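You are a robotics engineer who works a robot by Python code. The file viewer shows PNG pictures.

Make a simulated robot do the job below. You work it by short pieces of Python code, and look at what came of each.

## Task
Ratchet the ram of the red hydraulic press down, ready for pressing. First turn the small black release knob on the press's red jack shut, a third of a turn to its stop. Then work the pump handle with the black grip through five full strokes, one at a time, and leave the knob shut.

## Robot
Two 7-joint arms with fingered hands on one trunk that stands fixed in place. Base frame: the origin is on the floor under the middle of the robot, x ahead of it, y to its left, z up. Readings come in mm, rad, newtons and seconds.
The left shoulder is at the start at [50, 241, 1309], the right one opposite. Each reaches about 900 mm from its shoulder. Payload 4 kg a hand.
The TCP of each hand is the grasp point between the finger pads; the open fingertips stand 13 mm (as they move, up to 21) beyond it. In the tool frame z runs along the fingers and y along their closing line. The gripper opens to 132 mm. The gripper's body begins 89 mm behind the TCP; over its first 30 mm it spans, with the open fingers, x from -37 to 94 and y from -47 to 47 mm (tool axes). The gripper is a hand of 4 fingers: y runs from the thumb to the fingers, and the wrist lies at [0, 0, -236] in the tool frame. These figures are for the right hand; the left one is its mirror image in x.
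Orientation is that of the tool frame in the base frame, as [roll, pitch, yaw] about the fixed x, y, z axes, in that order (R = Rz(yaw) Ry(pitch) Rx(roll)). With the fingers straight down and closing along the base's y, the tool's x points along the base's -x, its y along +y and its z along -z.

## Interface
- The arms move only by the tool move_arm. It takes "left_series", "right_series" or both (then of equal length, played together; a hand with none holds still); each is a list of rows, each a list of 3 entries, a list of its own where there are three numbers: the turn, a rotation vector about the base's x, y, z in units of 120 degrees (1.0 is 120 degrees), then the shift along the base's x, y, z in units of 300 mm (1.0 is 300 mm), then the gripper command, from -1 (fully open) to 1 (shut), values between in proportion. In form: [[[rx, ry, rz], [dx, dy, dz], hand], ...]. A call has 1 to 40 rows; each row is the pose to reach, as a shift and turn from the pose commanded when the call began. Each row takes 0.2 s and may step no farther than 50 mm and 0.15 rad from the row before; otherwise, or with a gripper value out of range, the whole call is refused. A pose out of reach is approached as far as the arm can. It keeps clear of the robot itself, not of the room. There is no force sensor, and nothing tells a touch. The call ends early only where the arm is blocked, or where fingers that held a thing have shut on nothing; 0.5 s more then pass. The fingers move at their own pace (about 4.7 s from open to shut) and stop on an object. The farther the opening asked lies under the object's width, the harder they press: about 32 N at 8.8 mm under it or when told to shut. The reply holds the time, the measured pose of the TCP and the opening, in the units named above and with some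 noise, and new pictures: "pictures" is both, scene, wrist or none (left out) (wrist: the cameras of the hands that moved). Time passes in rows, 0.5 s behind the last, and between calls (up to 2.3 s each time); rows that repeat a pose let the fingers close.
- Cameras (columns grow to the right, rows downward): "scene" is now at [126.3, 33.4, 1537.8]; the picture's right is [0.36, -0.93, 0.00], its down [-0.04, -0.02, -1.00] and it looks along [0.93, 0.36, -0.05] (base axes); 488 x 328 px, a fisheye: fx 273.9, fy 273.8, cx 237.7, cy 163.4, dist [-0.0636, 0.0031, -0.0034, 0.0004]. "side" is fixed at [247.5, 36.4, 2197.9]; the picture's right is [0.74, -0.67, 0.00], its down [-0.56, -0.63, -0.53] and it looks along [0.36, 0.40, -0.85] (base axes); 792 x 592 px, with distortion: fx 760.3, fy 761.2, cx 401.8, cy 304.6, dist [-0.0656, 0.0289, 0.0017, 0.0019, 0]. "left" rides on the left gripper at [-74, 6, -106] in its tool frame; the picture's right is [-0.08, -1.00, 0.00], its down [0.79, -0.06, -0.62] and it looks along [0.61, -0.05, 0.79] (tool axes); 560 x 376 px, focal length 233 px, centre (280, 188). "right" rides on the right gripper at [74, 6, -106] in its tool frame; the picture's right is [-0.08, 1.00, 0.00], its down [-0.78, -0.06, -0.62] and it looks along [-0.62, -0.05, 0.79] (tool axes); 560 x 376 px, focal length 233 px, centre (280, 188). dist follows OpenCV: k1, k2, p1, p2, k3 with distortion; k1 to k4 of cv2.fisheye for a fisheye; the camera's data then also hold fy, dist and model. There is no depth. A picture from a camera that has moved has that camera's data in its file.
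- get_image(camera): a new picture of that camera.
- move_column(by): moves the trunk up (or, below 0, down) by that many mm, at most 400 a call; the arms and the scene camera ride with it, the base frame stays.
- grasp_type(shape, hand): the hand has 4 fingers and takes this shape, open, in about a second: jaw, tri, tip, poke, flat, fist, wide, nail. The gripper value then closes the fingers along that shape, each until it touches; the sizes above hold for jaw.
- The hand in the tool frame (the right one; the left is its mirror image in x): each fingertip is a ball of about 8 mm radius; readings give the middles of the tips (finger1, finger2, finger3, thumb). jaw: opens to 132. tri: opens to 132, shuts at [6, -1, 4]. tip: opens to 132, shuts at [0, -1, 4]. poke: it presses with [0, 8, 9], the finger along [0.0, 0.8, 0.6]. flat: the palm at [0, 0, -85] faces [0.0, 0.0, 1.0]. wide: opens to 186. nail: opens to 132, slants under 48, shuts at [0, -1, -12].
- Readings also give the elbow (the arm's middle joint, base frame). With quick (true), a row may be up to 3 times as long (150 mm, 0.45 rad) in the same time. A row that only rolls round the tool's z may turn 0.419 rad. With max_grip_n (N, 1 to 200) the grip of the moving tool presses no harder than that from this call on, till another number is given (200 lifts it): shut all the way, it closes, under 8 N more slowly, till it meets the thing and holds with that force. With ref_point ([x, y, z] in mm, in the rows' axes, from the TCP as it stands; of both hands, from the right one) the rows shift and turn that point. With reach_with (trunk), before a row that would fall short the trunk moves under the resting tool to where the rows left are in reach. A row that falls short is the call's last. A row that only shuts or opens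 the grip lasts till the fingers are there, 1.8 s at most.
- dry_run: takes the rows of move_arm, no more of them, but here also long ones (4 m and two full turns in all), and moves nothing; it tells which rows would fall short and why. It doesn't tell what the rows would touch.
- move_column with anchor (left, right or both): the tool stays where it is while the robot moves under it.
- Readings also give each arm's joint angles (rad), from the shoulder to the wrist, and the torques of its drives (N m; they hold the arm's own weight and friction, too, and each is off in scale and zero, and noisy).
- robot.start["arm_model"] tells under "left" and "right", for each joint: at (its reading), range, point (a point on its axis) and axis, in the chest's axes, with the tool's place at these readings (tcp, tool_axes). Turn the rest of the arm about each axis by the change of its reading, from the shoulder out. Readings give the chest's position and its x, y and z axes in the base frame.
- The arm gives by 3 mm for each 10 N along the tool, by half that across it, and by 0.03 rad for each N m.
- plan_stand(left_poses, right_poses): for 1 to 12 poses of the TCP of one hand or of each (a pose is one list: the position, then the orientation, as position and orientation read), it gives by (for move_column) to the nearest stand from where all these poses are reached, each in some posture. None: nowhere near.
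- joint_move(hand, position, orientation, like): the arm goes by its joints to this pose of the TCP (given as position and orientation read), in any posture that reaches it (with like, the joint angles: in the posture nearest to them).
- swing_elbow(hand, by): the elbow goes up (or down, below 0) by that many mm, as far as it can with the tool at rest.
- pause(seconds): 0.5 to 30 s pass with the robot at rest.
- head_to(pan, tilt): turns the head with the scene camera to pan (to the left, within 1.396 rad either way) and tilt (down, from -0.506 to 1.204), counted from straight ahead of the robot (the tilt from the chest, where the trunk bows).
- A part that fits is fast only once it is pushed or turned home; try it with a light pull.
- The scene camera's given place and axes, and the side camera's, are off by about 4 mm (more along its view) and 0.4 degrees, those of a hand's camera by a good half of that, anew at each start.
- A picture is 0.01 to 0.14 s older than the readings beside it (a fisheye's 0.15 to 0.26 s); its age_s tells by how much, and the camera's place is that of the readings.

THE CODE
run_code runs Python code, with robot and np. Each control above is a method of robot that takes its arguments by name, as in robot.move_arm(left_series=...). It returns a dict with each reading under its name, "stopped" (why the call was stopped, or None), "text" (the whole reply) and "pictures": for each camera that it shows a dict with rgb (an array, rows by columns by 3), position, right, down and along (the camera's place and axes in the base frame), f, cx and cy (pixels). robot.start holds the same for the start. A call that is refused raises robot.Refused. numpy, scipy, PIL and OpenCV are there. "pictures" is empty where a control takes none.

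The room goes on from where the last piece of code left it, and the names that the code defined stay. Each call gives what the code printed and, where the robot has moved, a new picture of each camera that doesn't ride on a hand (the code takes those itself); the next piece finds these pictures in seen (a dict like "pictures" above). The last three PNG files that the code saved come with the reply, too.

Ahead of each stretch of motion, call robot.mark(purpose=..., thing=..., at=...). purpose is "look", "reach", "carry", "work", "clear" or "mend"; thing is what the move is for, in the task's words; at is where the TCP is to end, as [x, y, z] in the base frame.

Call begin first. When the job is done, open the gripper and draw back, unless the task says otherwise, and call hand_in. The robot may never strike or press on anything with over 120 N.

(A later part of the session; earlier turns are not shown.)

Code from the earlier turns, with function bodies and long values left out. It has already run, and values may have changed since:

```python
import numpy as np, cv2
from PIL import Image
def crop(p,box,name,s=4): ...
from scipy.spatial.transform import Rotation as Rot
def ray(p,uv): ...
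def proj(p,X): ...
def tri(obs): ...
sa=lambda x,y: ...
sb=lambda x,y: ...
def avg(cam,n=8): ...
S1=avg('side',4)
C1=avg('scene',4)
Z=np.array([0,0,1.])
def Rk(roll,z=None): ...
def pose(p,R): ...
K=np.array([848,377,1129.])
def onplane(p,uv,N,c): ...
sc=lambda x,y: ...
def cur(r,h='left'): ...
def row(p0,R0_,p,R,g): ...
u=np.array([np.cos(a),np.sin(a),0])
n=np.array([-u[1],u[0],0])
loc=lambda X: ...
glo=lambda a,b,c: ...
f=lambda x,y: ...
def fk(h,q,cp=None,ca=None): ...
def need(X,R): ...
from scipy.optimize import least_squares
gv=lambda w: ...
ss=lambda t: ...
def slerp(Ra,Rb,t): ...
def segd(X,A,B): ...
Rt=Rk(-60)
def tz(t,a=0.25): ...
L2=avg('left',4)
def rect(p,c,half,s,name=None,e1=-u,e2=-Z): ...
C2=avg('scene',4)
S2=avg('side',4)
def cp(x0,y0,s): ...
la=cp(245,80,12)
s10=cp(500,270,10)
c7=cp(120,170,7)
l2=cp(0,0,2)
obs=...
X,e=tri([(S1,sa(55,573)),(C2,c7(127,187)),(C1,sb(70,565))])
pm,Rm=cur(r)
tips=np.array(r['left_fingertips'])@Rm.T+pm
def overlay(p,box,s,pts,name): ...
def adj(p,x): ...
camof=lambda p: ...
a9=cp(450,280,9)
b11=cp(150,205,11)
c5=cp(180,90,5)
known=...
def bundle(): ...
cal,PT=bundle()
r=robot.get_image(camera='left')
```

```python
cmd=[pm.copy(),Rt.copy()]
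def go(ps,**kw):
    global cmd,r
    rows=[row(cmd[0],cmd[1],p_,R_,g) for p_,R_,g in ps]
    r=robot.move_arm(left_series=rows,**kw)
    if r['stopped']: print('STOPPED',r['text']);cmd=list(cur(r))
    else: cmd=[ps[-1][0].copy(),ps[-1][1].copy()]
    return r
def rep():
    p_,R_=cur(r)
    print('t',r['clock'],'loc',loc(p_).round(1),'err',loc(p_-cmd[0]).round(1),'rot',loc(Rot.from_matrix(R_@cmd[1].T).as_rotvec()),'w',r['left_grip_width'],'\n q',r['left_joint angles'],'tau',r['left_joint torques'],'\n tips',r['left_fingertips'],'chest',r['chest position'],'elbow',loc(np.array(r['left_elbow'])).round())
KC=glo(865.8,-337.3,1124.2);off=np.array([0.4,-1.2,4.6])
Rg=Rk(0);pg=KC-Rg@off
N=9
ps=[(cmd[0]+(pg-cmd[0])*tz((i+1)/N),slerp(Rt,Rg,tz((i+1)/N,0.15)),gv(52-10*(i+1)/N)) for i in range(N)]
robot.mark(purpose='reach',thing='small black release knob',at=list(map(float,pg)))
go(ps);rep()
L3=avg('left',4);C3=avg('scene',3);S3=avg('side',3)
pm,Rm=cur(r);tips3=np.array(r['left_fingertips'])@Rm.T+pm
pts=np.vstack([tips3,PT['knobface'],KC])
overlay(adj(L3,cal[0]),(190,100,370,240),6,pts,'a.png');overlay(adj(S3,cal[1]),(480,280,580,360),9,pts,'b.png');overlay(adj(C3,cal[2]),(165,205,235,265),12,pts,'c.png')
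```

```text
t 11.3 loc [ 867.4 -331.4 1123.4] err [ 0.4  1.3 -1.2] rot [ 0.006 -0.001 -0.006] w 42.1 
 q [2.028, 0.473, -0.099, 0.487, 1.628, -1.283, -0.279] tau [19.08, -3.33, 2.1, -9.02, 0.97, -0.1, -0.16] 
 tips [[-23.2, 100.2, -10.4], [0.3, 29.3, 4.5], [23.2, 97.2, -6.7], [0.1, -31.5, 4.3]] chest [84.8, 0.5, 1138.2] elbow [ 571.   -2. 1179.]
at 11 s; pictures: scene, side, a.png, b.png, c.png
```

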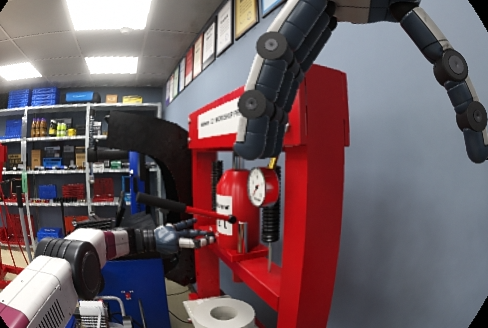

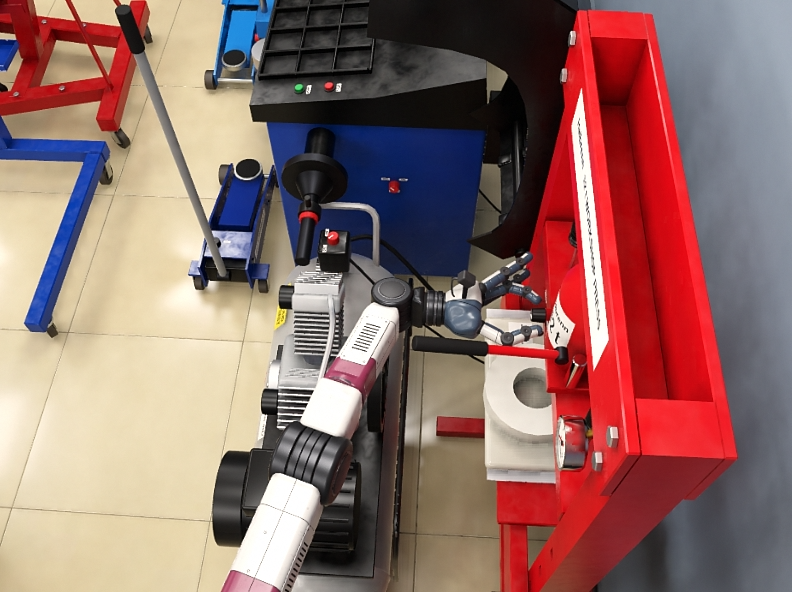

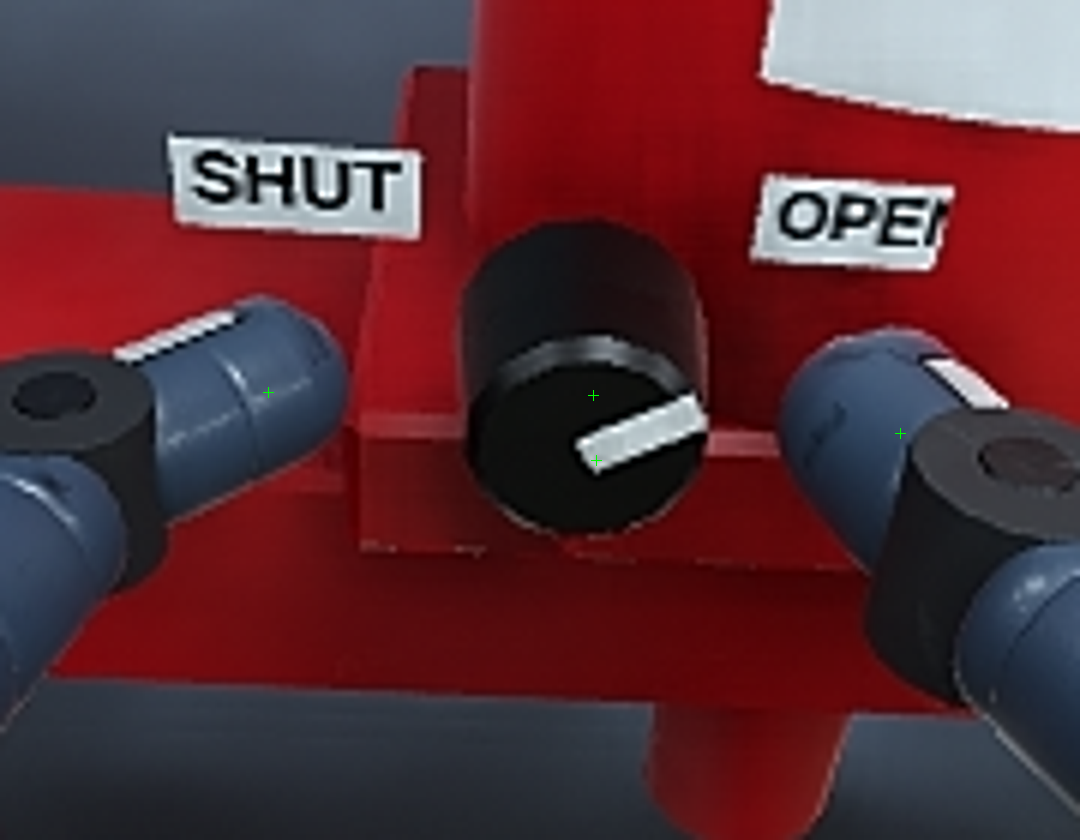

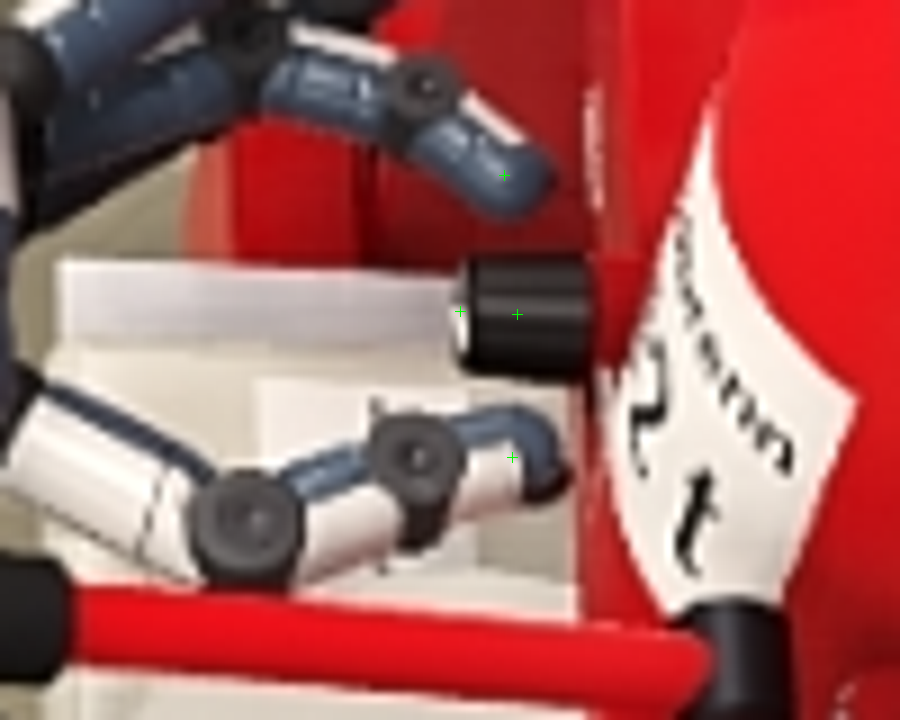

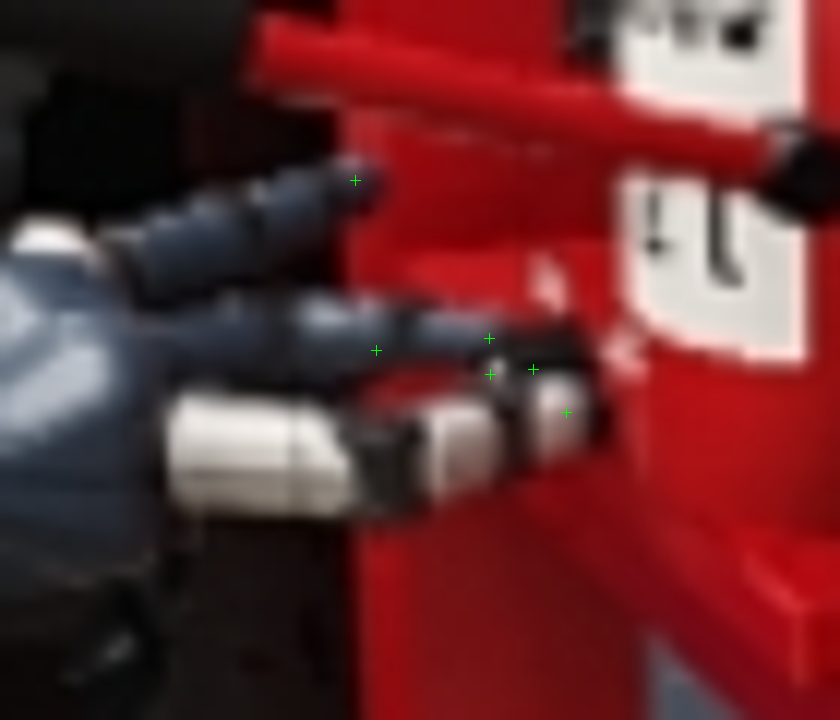

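```python
pg2=cmd[0]+glo(0.3,-2.0,1.3)
go([(pg2,Rg,gv(36)),(pg2,Rg,1.0)],max_grip_n=25);rep()
L4=avg('left',2);S4=avg('side',2)
pm,Rm=cur(r);pts=np.vstack([np.array(r['left_fingertips'])@Rm.T+pm,PT['knobface']])
overlay(adj(L4,cal[0]),(190,100,370,240),6,pts,'a.png');overlay(adj(S4,cal[1]),(480,280,580,360),9,pts,'b.png')
```

```text
t 13.2 loc [ 867.  -333.8 1125.2] err [-0.3  0.9 -0.7] rot [ 0.008 -0.001 -0.004] w 20.8 
 q [2.037, 0.469, -0.099, 0.497, 1.628, -1.278, -0.279] tau [18.05, -1.33, 1.53, -8.09, 0.58, 0.14, -0.23] 
 tips [[-23.4, 91.1, -2.8], [-0.3, 16.5, 3.6], [22.1, 89.9, -3.4], [0.4, -19.0, 2.0]] chest [84.5, 0.2, 1138.3] elbow [ 571.    1. 1184.]
at 13 s; pictures: scene, side, a.png, b.png
```

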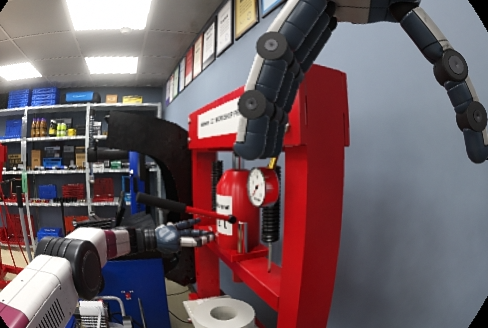

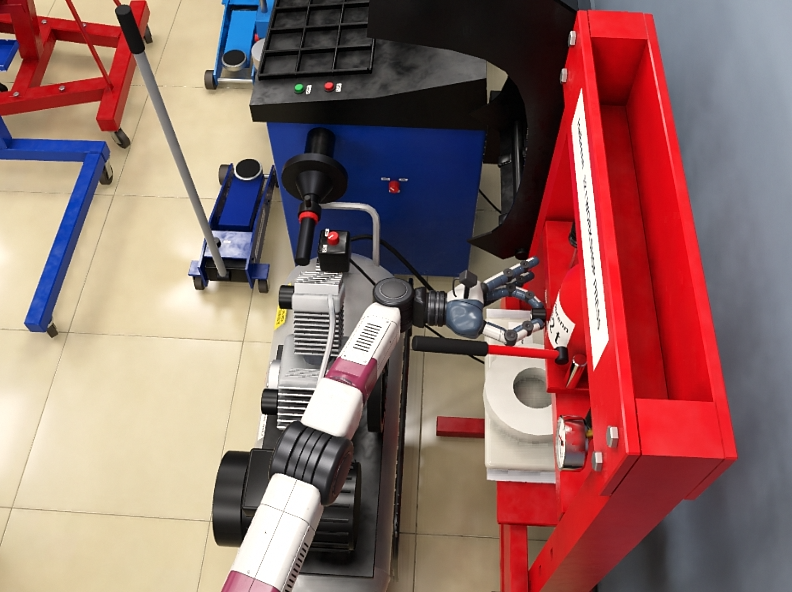

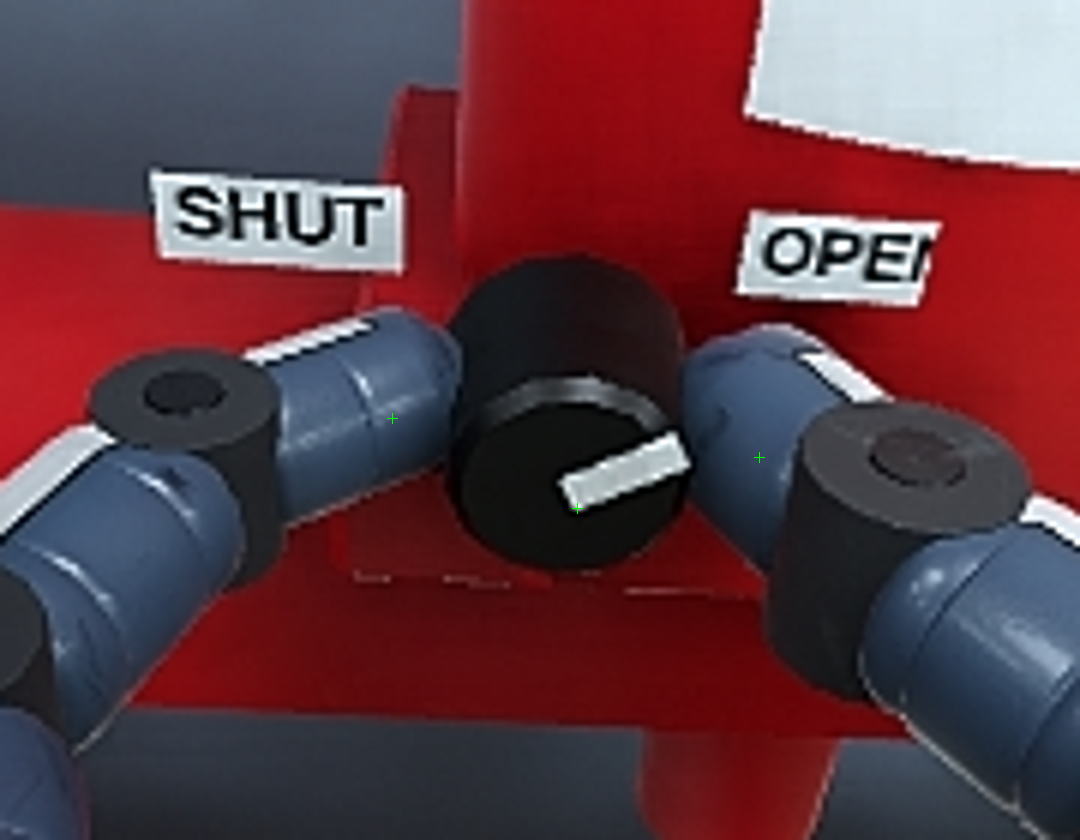

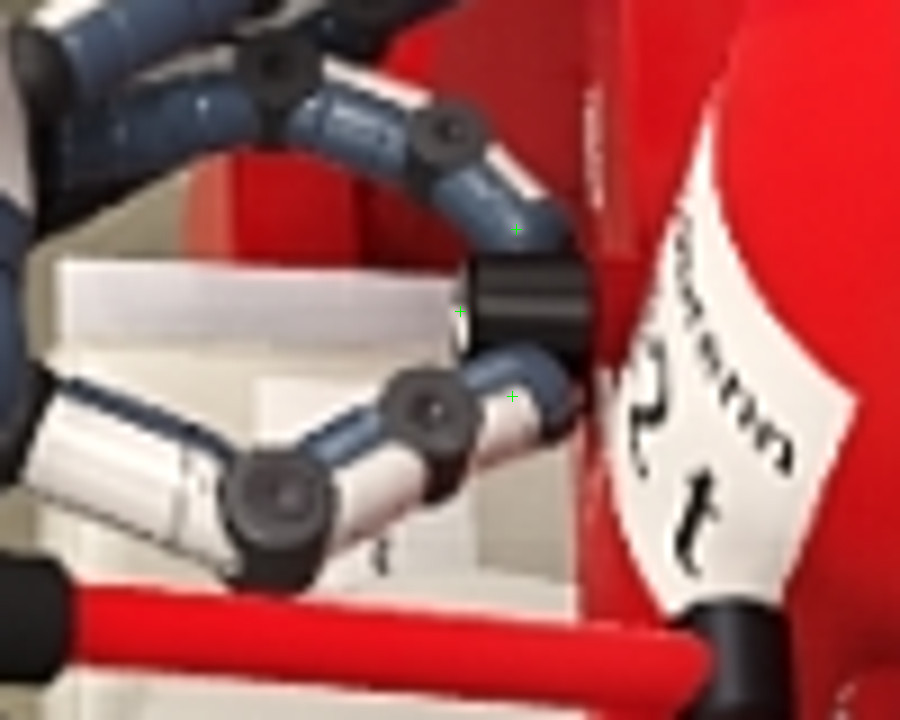

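```python
off2=np.array([0,-1.2,3.]);ctr=cmd[0]+cmd[1]@off2
kp=lambda a_:(ctr-Rk(a_)@off2,Rk(a_))
robot.mark(purpose='work',thing='small black release knob',at=list(map(float,kp(-120)[0])))
N=13
go([kp(-120*tz((i+1)/N,0.2))+(1.0,) for i in range(N)]);rep()
L5=avg('left',3)
pm,Rm=cur(r);pts=np.vstack([np.array(r['left_fingertips'])@Rm.T+pm,PT['knobface']])
overlay(adj(L5,cal[0]),(190,100,370,240),6,pts,'a.png')
def pointer(p,c=None,half=40,s=8):
    im=rect(adj(p,cal[0]),PT['knobface'] if c is None else c,half,s)
    m=(im.min(2)>110).astype(np.uint8);nl,lab,stt,cen=cv2.connectedComponentsWithStats(m)
    best=None
    for i in range(1,nl):
        d=np.linalg.norm(cen[i]/s-half)
        if 12<stt[i,4]/s/s<70 and (best is None or d<best[0]): best=(d,i)
    ang=None
    if best:
        yy,xx=np.nonzero(lab==best[1]);w_,v_=np.linalg.eigh(np.cov(xx,yy));v=v_[:,1]*(1 if v_[1,1]<0 else -1);ang=np.degrees(np.arctan2(v[0],-v[1]))
    return im,ang
i0,a0=pointer(L4);i1,a1=pointer(L5);print(a0,a1)
Image.fromarray(np.hstack([i0,i1])).save('b.png')
```

```text
t 16.3 loc [ 868.1 -335.  1125.1] err [ 2.6 -0.3  0.2] rot [-0.006  0.004 -0.006] w 20.0 
 q [2.026, 0.469, -0.096, 0.492, 1.644, -1.281, 1.813] tau [19.97, -4.01, 3.1, -11.27, 1.47, -0.37, -0.22] 
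 tips [[-23.6, 85.8, 0.8], [0.3, 16.7, 4.3], [23.6, 83.3, 2.0], [0.4, -19.0, 2.0]] chest [84.9, 0.7, 1138.0] elbow [ 572.   -3. 1181.]
58.593931241487304 -60.180545240100955
at 16 s; pictures: scene, side, a.png, b.png
```

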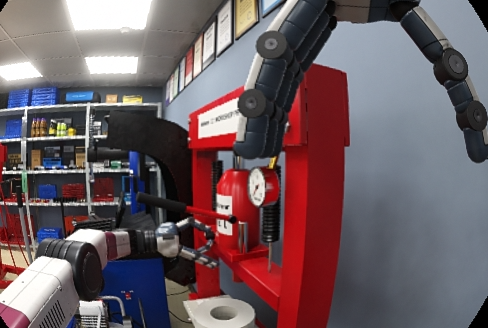

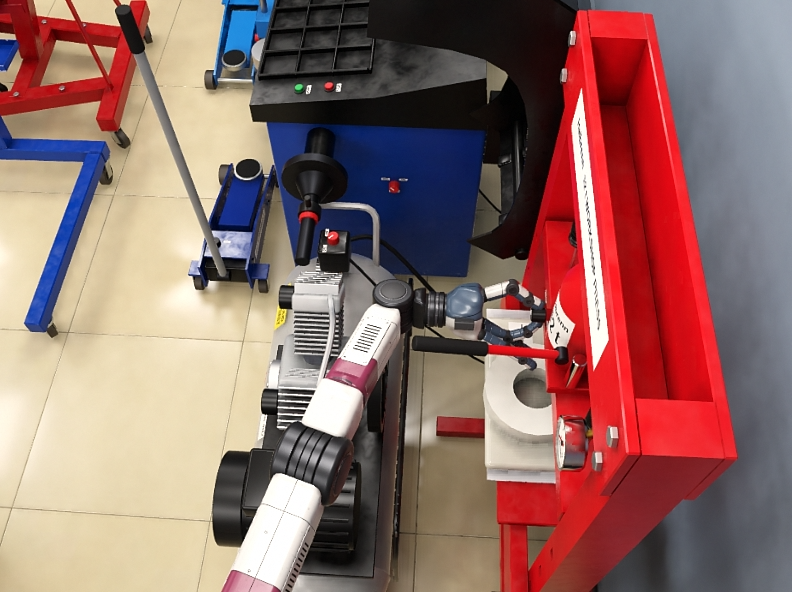

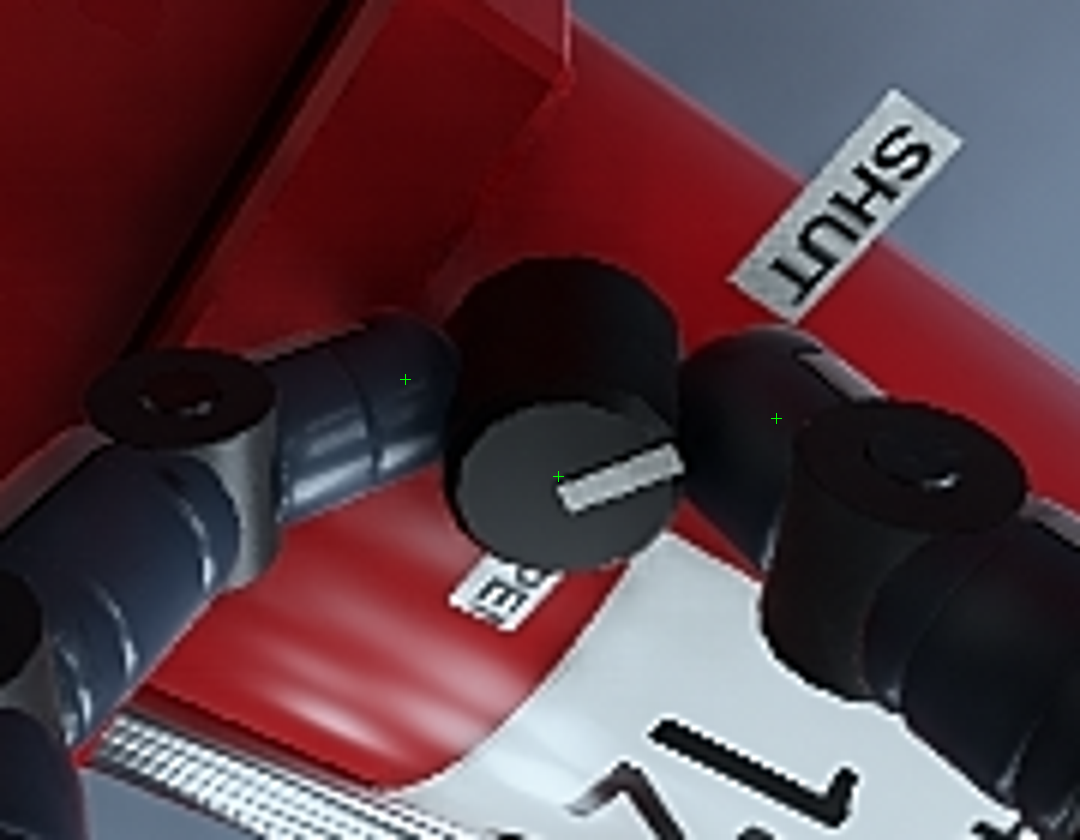

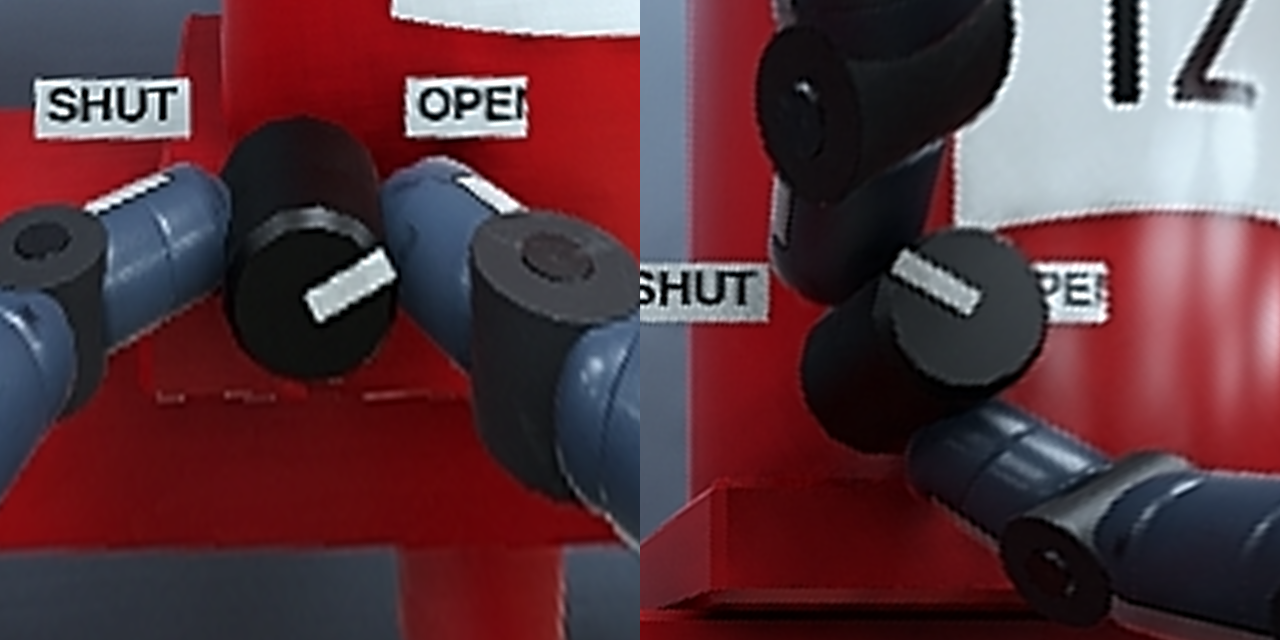

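```python
go([kp(a_)+(1.0,) for a_ in(-124,-128)]);rep()
L6=avg('left',3)
i2,a2=pointer(L6);print(a1,a2)
Image.fromarray(np.hstack([i1,i2])).save('b.png');crop(L6,(0,0,560,376),'a.png',2)
```

```text
t 17.1 loc [ 866.1 -333.6 1125.1] err [0.7 1.1 0.1] rot [-0.005 -0.007 -0.003] w 20.3 
 q [2.042, 0.471, -0.093, 0.52, 1.639, -1.276, 1.923] tau [19.08, -4.5, 3.11, -9.15, 0.85, -0.68, -0.04] 
 tips [[-22.6, 87.9, -0.4], [0.6, 16.3, 3.8], [23.6, 83.2, 1.9], [-0.1, -17.1, 4.3]] chest [84.9, 0.7, 1138.1] elbow [ 568.   -1. 1182.]
-60.180545240100955 -60.30517568127654
at 17 s; pictures: scene, side, b.png, a.png
```

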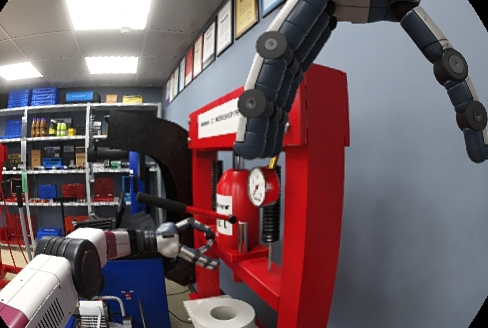

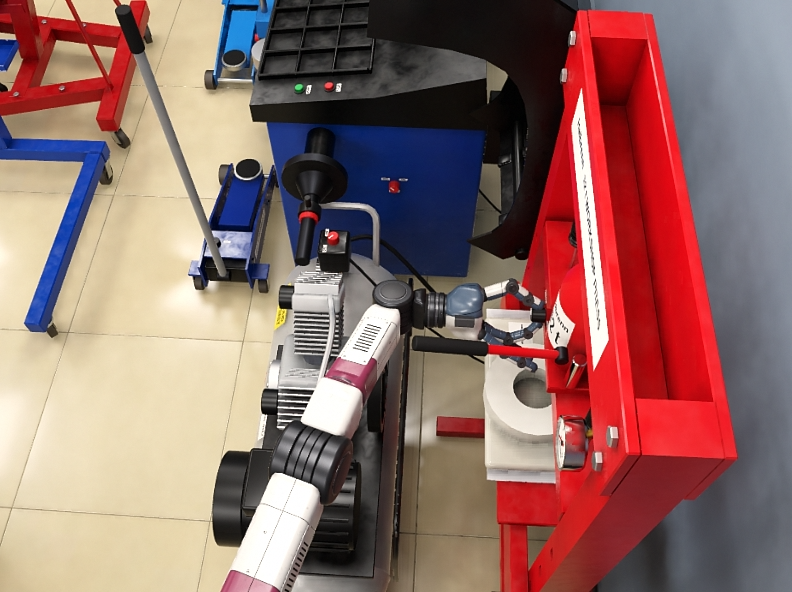

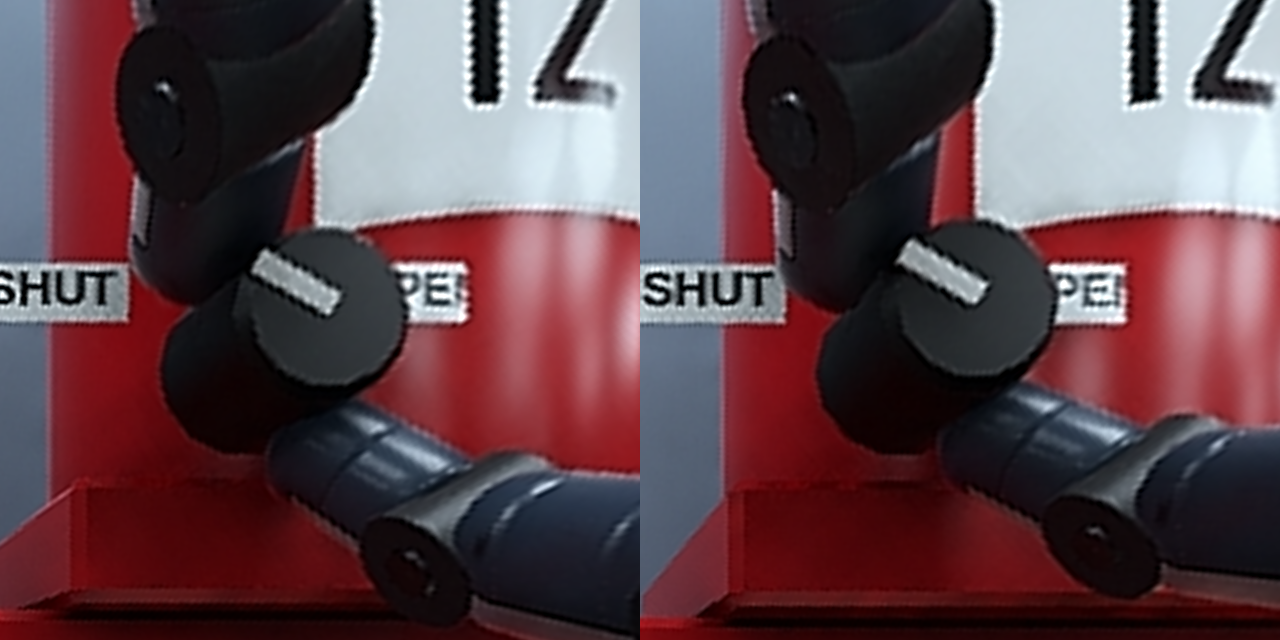

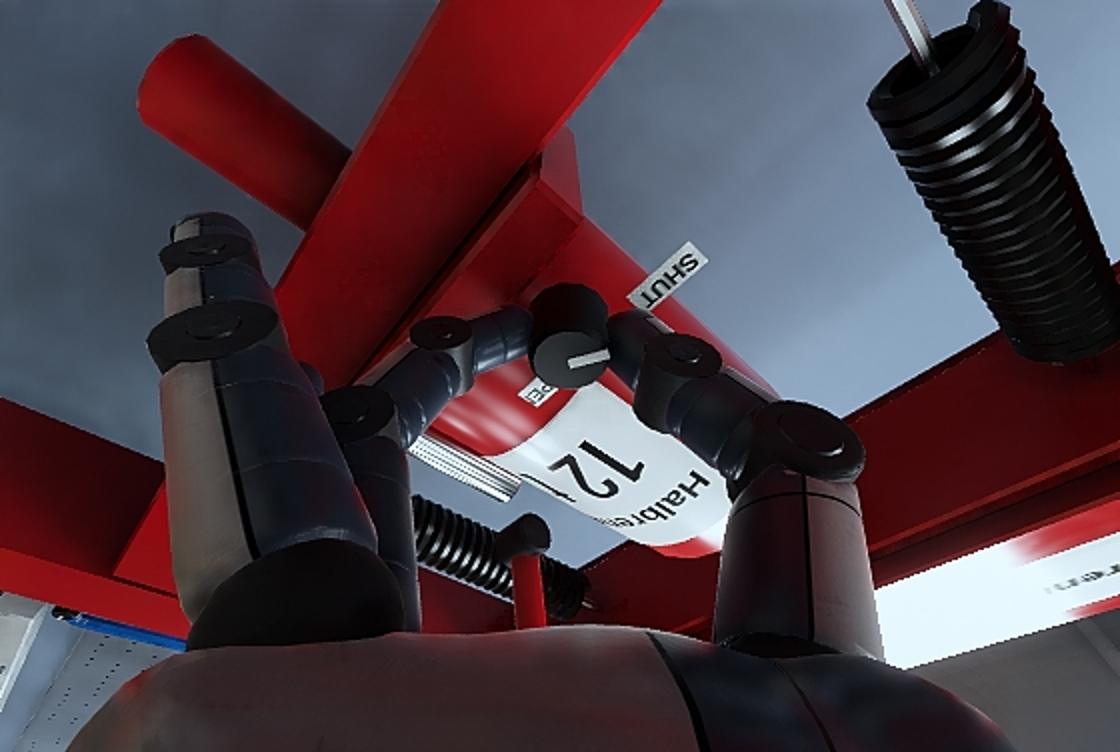

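```python
obs['pivot'].append((L6,l2(523,539)))
a6=cp(190,100,6)
obs['knobface']+= [(L3,a6(586,449)),(L4,a6(568,489)),(L5,a6(567,490))]
obs['shut']+= [(L3,a6(296,188)),(L4,a6(279,221)),(L5,a6(845,206))]
cal,PT=bundle()
PV=PT['pivot'];TP=PT['tip'];d=TP-PV;Lh=np.linalg.norm(d);d/=Lh
hh=np.array([d[0],d[1],0]);hh/=np.linalg.norm(hh);el0=np.degrees(np.arcsin(d[2]));ax=np.cross(hh,Z)
print(Lh,el0,np.degrees(np.arctan2(hh[1],hh[0])),loc(ax))
def circ(c,a,rad,m=16):
    e1=np.cross(a,Z);e1/=np.linalg.norm(e1);e2=np.cross(a,e1);t=np.linspace(0,2*np.pi,m,endpoint=False)
    return c+rad*(np.outer(np.cos(t),e1)+np.outer(np.sin(t),e2))
def ov2(p,c,half,s,pts):
    p=adj(p,cal[camof(p)]);q=proj(p,c)[0].round().astype(int);box=(q[0]-half,q[1]-half,q[0]+half,q[1]+half)
    im=np.array(Image.fromarray((255*(p['rgb']/255.)**0.6).astype(np.uint8)).crop(box).resize((2*half*s,2*half*s),Image.BICUBIC))
    for q in proj(p,pts): cv2.circle(im,(int((q[0]-box[0]+.5)*s),int((q[1]-box[1]+.5)*s)),1,(0,255,0),-1)
    return im
rowsI=[]
for A_ in (ax,u):
    pts=np.vstack([circ(PV+A_*11,A_,9.5),circ(PV-A_*11,A_,9.5)])
    rowsI.append(np.hstack([ov2(p,PV,22,9,pts) for p in (L6,L2,S1)]))
Image.fromarray(np.vstack(rowsI)).save('a.png')
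hd=lambda e:hh*np.cos(np.radians(e))+Z*np.sin(np.radians(e))
Rh=Rk(-90,-hd(el0));ppre=TP+hd(el0)*32
A0=cmd[0];B=[A0,A0+n*150,ppre+glo(110,55,-50),ppre]
N=16;path=[]
for i in range(1,N+1):
    s=tz(i/N,0.25);p_=(1-s)**3*B[0]+3*s*(1-s)**2*B[1]+3*s*s*(1-s)*B[2]+s**3*B[3]
    path.append((p_,slerp(cmd[1],Rh,ss((s-0.08)/0.92)),gv(46)))
HP2=np.array([[x,y,z] for x in(-35,0,35) for y in(-50,-25,0,25,50,80,111) for z in(-70,-40,-10,13)]+[[x,y,z] for x in(-100,0,40) for y in(-47,0,47) for z in(-90,-130)]+[[x,y,z] for x in(-55,55) for y in(-55,55) for z in(-180,-236)])
pp=A0
for p_,R_,g in path:
    print(loc(p_).round(),round(segd(HP2@R_.T+p_,PV,TP).min()),round(np.linalg.norm(p_-pp)));pp=p_
ext=[(PV+hd(e)*208,Rk(-90,-hd(e)),0.3) for e in (el0,5,-10,-25,-40)]
print(robot.dry_run(left_series=[row(cmd[0],cmd[1],*x) for x in path+ext])['text'])
```

```text
[[-2.209  2.555 -1.613  0.002  0.002  0.001]
 [-2.216  0.613  3.225 -0.005  0.004 -0.01 ]
 [-0.059  0.842 -4.099 -0.002 -0.    -0.006]] cost 28.099382215905102
knobface [ 865.976 -326.512 1126.028] [0.411 0.438 0.199]
pivot [ 753.505 -358.415 1200.374] [1.057 1.747 1.27 ]
gripend [ 732.178 -240.926 1237.294] [1.381 2.124 1.504]
shut [ 894.653 -349.807 1138.728] [0.54  0.439 0.247]
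plate [ 741.963 -354.511 1093.659] [1.446 1.87  1.578]
tip [ 718.246 -138.164 1269.663] [2.536 2.439 2.913]
233.57008123165463 17.256830009082563 143.8950363318257 [0.987 0.158 0.   ]
[ 865. -330. 1125.] 101 5
[ 865. -316. 1125.] 104 14
[ 864. -293. 1128.] 109 23
[ 862. -262. 1133.] 113 32
[ 857. -228. 1142.] 114 35
[ 850. -197. 1154.] 112 34
[ 842. -169. 1168.] 104 33
[ 831. -144. 1183.] 93 31
[ 817. -124. 1200.] 79 29
[ 802. -109. 1217.] 61 28
[ 784.  -99. 1234.] 41 27
[ 763.  -95. 1250.] 24 27
[ 743.  -97. 1264.] 23 24
[ 727. -102. 1273.] 26 19
[ 717. -106. 1278.] 20 12
[ 713. -108. 1279.] 19 4
every row is in reach
left fingertips at the last pose, as now bent (base frame): [[717.0, 357.0, 999.0], [669.0, 364.0, 1057.0], [689.0, 321.0, 1005.0], [651.0, 377.0, 1082.0]]
at 17 s; pictures: scene, side, a.png
```

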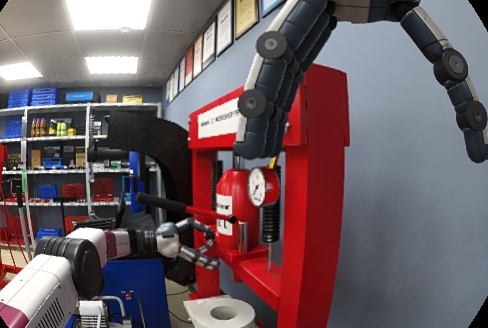

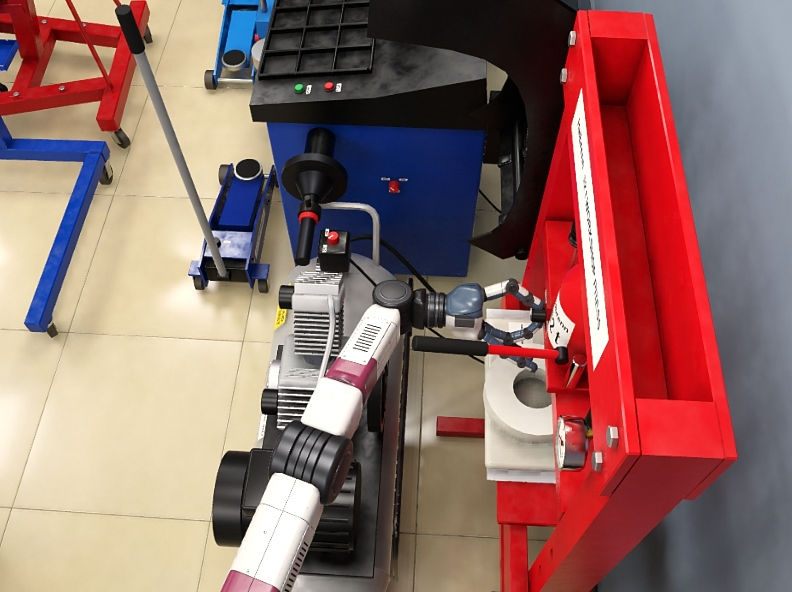

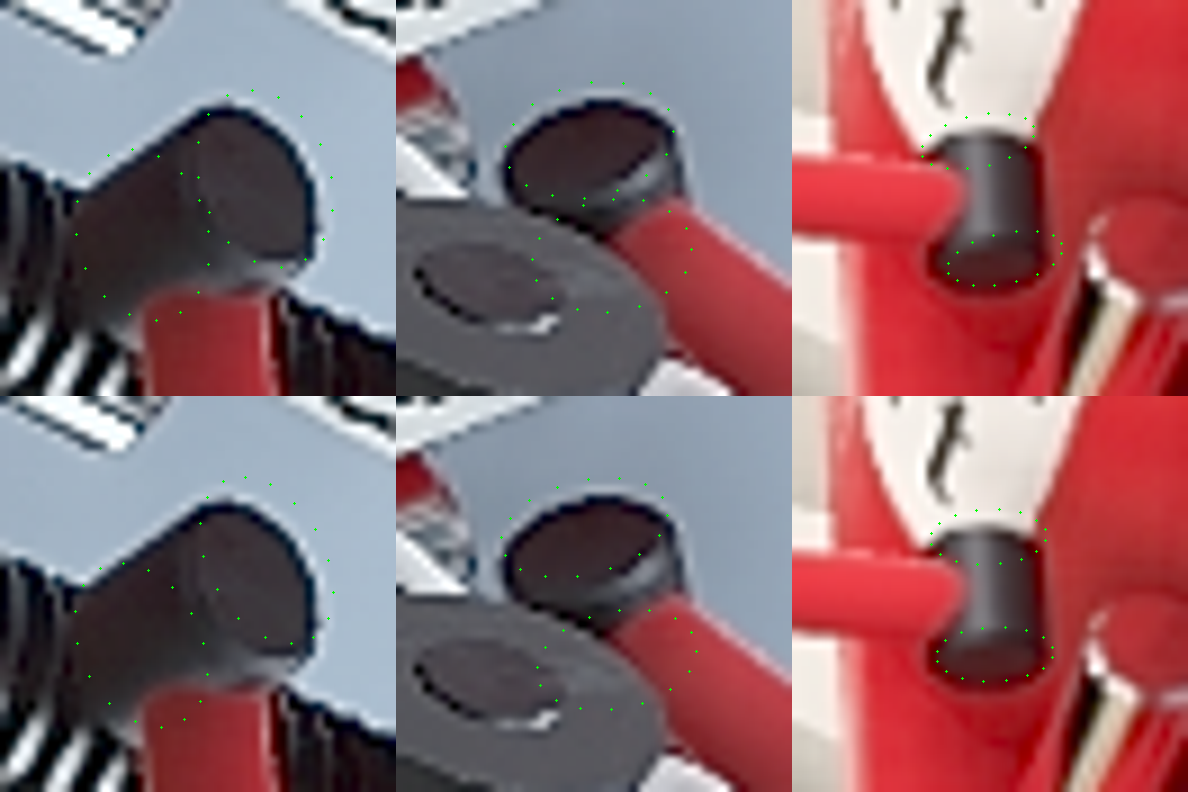

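```python
robot.mark(purpose='clear',thing='small black release knob',at=list(map(float,cmd[0]+n*35)))
A0=cmd[0].copy();RA=cmd[1].copy()
go([(A0,RA,gv(42)),(A0+n*5,RA,gv(46)),(A0+n*18,RA,gv(50)),(A0+n*35,RA,gv(50))],pictures='wrist');rep()
L7=r['pictures']['left'];print('pointer',pointer(L7)[1])
GC=PV+d*205;ph=GC-Rh@off
A0=cmd[0].copy()
from scipy.interpolate import CubicSpline
W=np.array([A0,glo(858,-215,1143),glo(828,-130,1190),glo(775,-88,1245),glo(728,-92,1277),TP+d*18,ph])
sp=np.r_[0,np.cumsum(np.linalg.norm(np.diff(W,axis=0),axis=1))];cs=CubicSpline(sp/sp[-1],W,bc_type=((1,n*sp[-1]),(1,-d*sp[-1])))
N=17;path=[]
for i in range(1,N+1):
    t=i/N;s=tz(t,0.15);s=s+0.13*np.sin(np.pi*s)
    path.append((cs(s),slerp(RA,Rh,ss(s/0.85)),gv(50)))
HP3=np.array([[x,y,z] for x in(-12,12) for y,z in[(33,5),(-35,5),(50,-20),(-50,-20),(55,-50),(-55,-50)]]+[[x,y,z] for x in(-33,33) for y,z in[(102,-12),(70,-50)]]+[[x,y,z] for x in(-100,0,40) for y in(-47,0,47) for z in(-90,-130)])
pp=A0;mc=[]
for p_,R_,g in path:
    mc.append(segd(HP3@R_.T+p_,PV,TP).min());print(loc(p_).round(),round(mc[-1]),round(np.linalg.norm(p_-pp)));pp=p_
t=robot.dry_run(left_series=[row(cmd[0],cmd[1],*x) for x in path])['text'];print(t)
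if min(mc)>28 and 'every row' in t:
    robot.mark(purpose='reach',thing='pump handle with the black grip',at=list(map(float,ph)))
    go(path);rep()
    L8=avg('left',3);C8=avg('scene',3);S8=avg('side',3)
    pm,Rm=cur(r);tips8=np.array(r['left_fingertips'])@Rm.T+pm;pts=np.vstack([tips8,TP,GC,PV,PT['gripend']])
    overlay(adj(L8,cal[0]),(0,0,560,376),2,pts,'a.png');overlay(adj(S8,cal[1]),(370,300,500,390),8,pts,'b.png');overlay(adj(C8,cal[2]),(100,160,210,250),9,pts,'c.png')
```

```text
t 19.2 loc [ 864.3 -299.2 1123.2] err [-1.1  0.5 -1.8] rot [-0.006 -0.006 -0.005] w 50.3 
 q [2.138, 0.524, -0.113, 0.684, 1.607, -1.318, 1.841] tau [17.11, -5.18, 2.17, -9.45, 0.83, -0.34, -0.11] 
 tips [[-22.9, 100.3, -11.1], [0.0, 33.4, 4.8], [23.3, 102.2, -11.8], [0.1, -33.9, 3.1]] chest [84.7, 0.2, 1138.1] elbow [ 568.   21. 1209.]
pointer -60.74819894503964
[ 865. -292. 1125.] 138 8
[ 864. -269. 1128.] 142 23
[ 861. -233. 1137.] 143 37
[ 854. -197. 1150.] 136 39
[ 845. -165. 1167.] 124 38
[ 832. -137. 1184.] 118 35
[ 817. -116. 1203.] 101 32
[ 800. -100. 1222.] 81 30
[ 780.  -90. 1241.] 64 30
[ 758.  -84. 1259.] 54 29
[ 738.  -85. 1273.] 51 24
[ 724.  -97. 1278.] 47 19
[ 716. -116. 1276.] 39 20
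[ 716. -134. 1271.] 35 18
[ 719. -148. 1266.] 36 16
[ 722. -157. 1262.] 36 10
[ 722. -160. 1261.] 36 3
every row is in reach
left fingertips at the last pose, as now bent (base frame): [[607.0, 438.0, 1168.0], [621.0, 399.0, 1228.0], [578.0, 402.0, 1167.0], [636.0, 389.0, 1293.0]]
t 22.9 loc [ 723.4 -159.1 1262.4] err [1.2 1.2 1. ] rot [-0.007  0.006 -0.007] w 50.3 
 q [2.815, -0.003, -0.99, 1.67, 1.714, -1.618, 1.171] tau [11.19, -6.81, -2.8, -7.51, 0.94, -0.18, -0.26] 
 tips [[-23.1, 102.6, -12.2], [0.0, 33.4, 4.8], [23.3, 102.2, -11.8], [0.1, -33.9, 3.1]] chest [84.9, 0.4, 1137.9] elbow [ 397.  -18. 1423.]
at 23 s; pictures: scene, side, a.png, b.png, c.png
```

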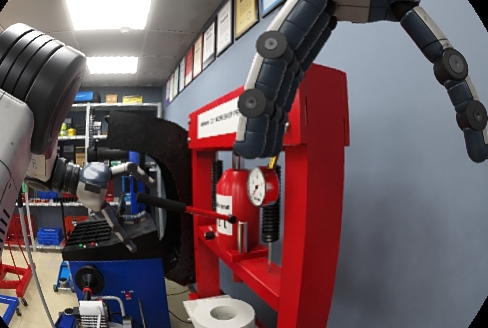

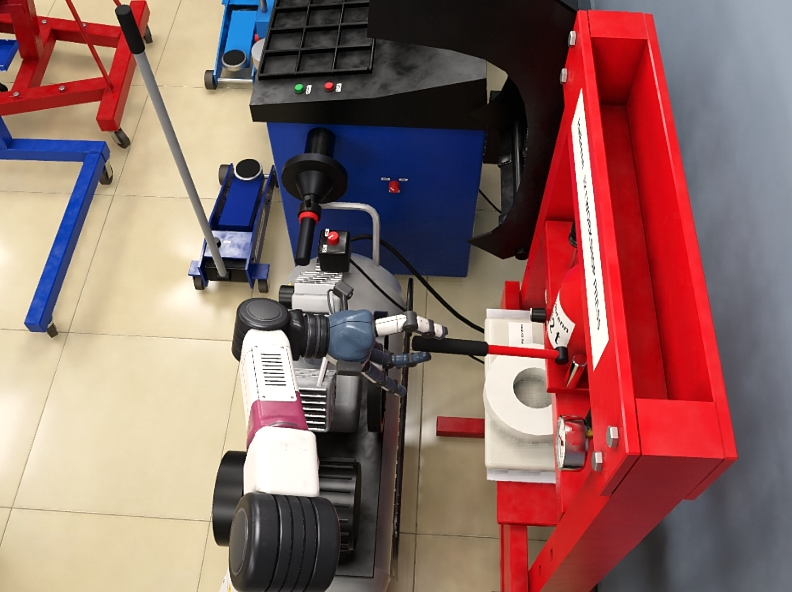

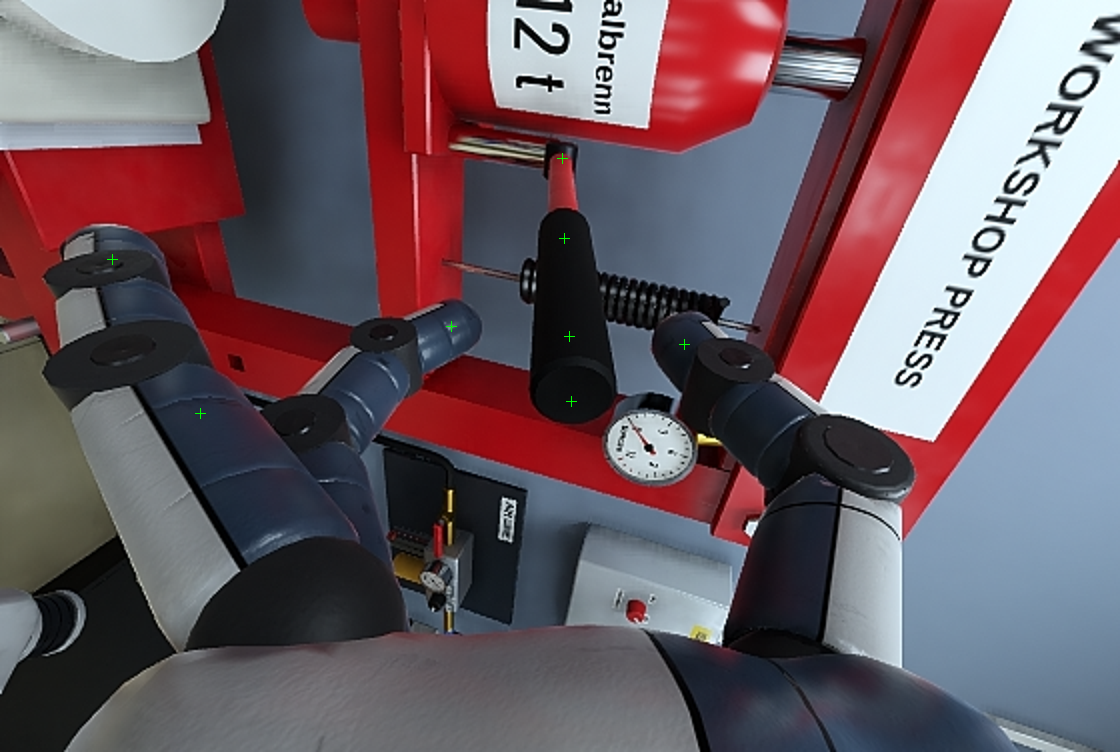

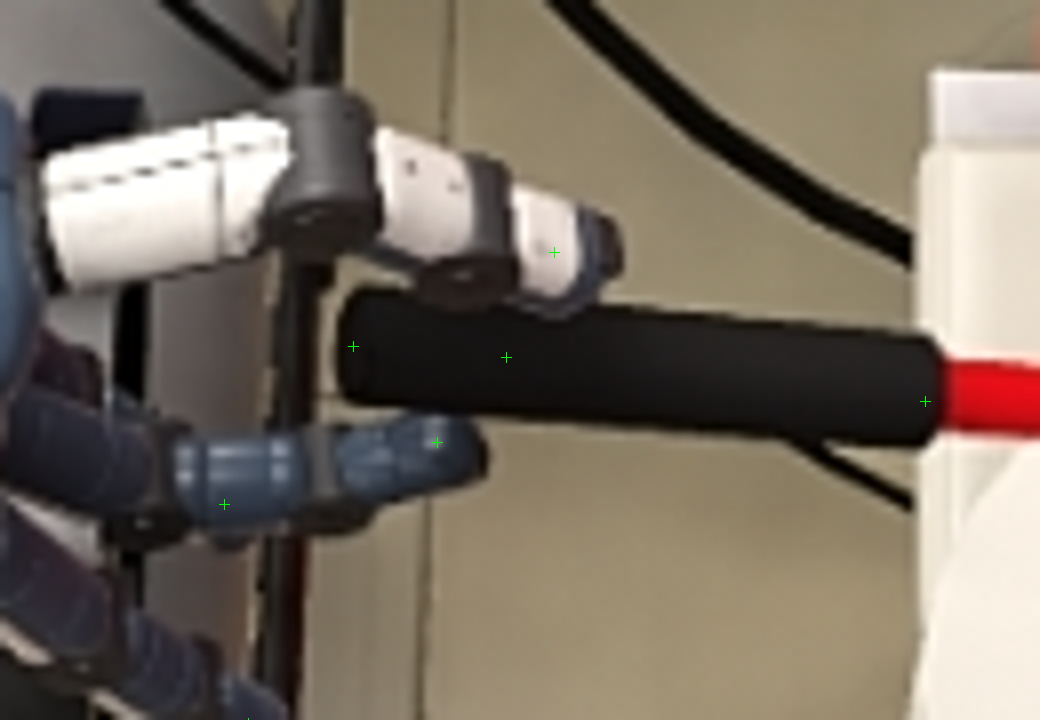

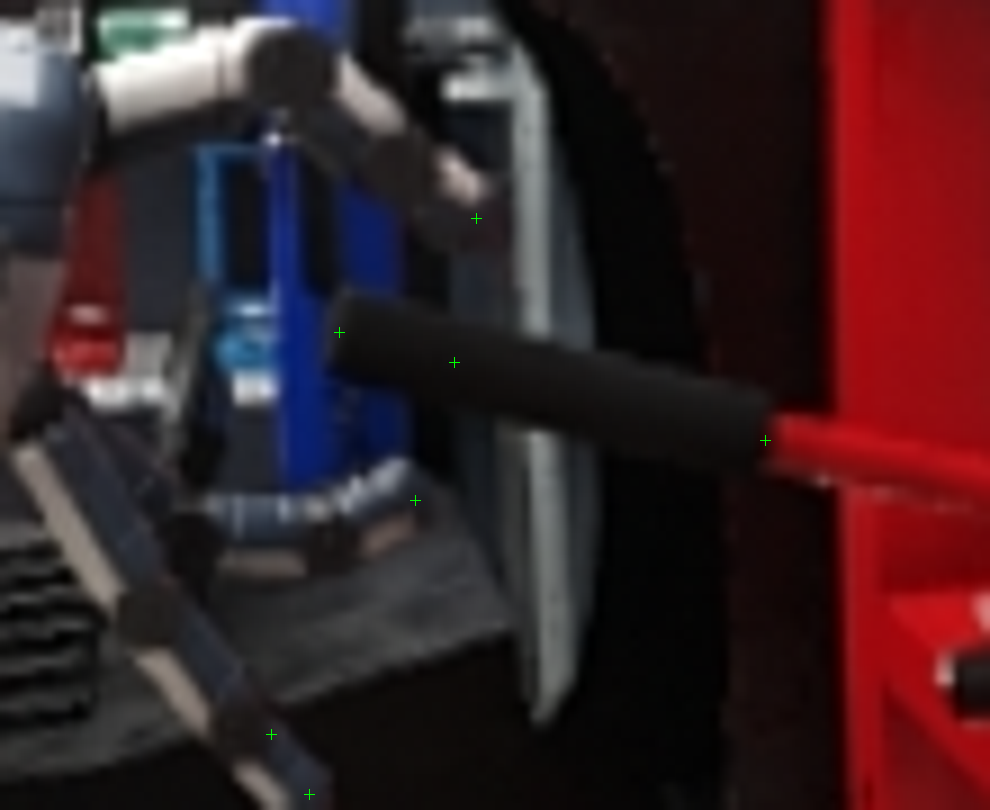

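```python
b8=cp(370,300,8);c9=cp(100,160,9)
obs['tip']=[(L8,l2(572,391)),(S8,b8(352,346)),(C8,c9(340,333)),(C1,sb(70,565))]
obs['pivot'].append((L8,l2(561,160)))
known+=[(L8,l2(453,327),tips8[1]),(L8,l2(687,343),tips8[3]),(S8,b8(440,455),tips8[1]),(S8,b8(562,258),tips8[3]),(C8,c9(398,500),tips8[1])]
cal,PT=bundle()
PV=PT['pivot'];TP=PT['tip'];d=TP-PV;Lh=np.linalg.norm(d);d/=Lh
pc=pm+Rm@np.array([0,-1.0,4]);GC=PV+d*((pc-PV)@d);dl=GC-pc;print('shift',loc(dl),Lh)
p_=cmd[0]+dl
go([(p_,cmd[1],gv(44)),(p_,cmd[1],1.0)],max_grip_n=32);rep()
L9=avg('left',2);crop(L9,(140,60,420,260),'a.png',4)
```

```text
[[-2.231  2.653 -1.508  0.003  0.002  0.002]
 [-3.791 -2.094  4.298 -0.007  0.006 -0.005]
 [ 1.568  1.663  1.798 -0.003 -0.003 -0.003]] cost 34.593377042876924
knobface [ 866.012 -326.449 1125.993] [0.346 0.381 0.197]
pivot [ 753.2   -358.35  1200.235] [0.934 1.3   0.988]
gripend [ 732.82  -240.686 1236.827] [1.283 2.021 1.4  ]
shut [ 894.638 -349.743 1138.715] [0.461 0.384 0.233]
plate [ 742.296 -354.027 1093.643] [1.418 1.827 1.567]
tip [ 720.621 -138.678 1269.23 ] [0.697 1.472 0.647]
shift [ 0.239  0.222 -0.593] 232.54604351587935
t 25.0 loc [ 723.  -159.9 1261.4] err [0.6 0.2 0.6] rot [-0.006  0.006 -0.007] w 18.4 
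 q [2.813, -0.003, -0.988, 1.672, 1.712, -1.616, 1.171] tau [11.26, -5.54, -4.56, -7.76, 0.94, -0.09, -0.2] 
 tips [[-23.0, 90.3, -2.8], [-0.5, 14.6, 4.3], [22.1, 91.8, -3.8], [-0.3, -19.2, 3.2]] chest [85.1, 0.2, 1137.8] elbow [ 394.  -18. 1418.]
at 25 s; pictures: scene, side, a.png
```

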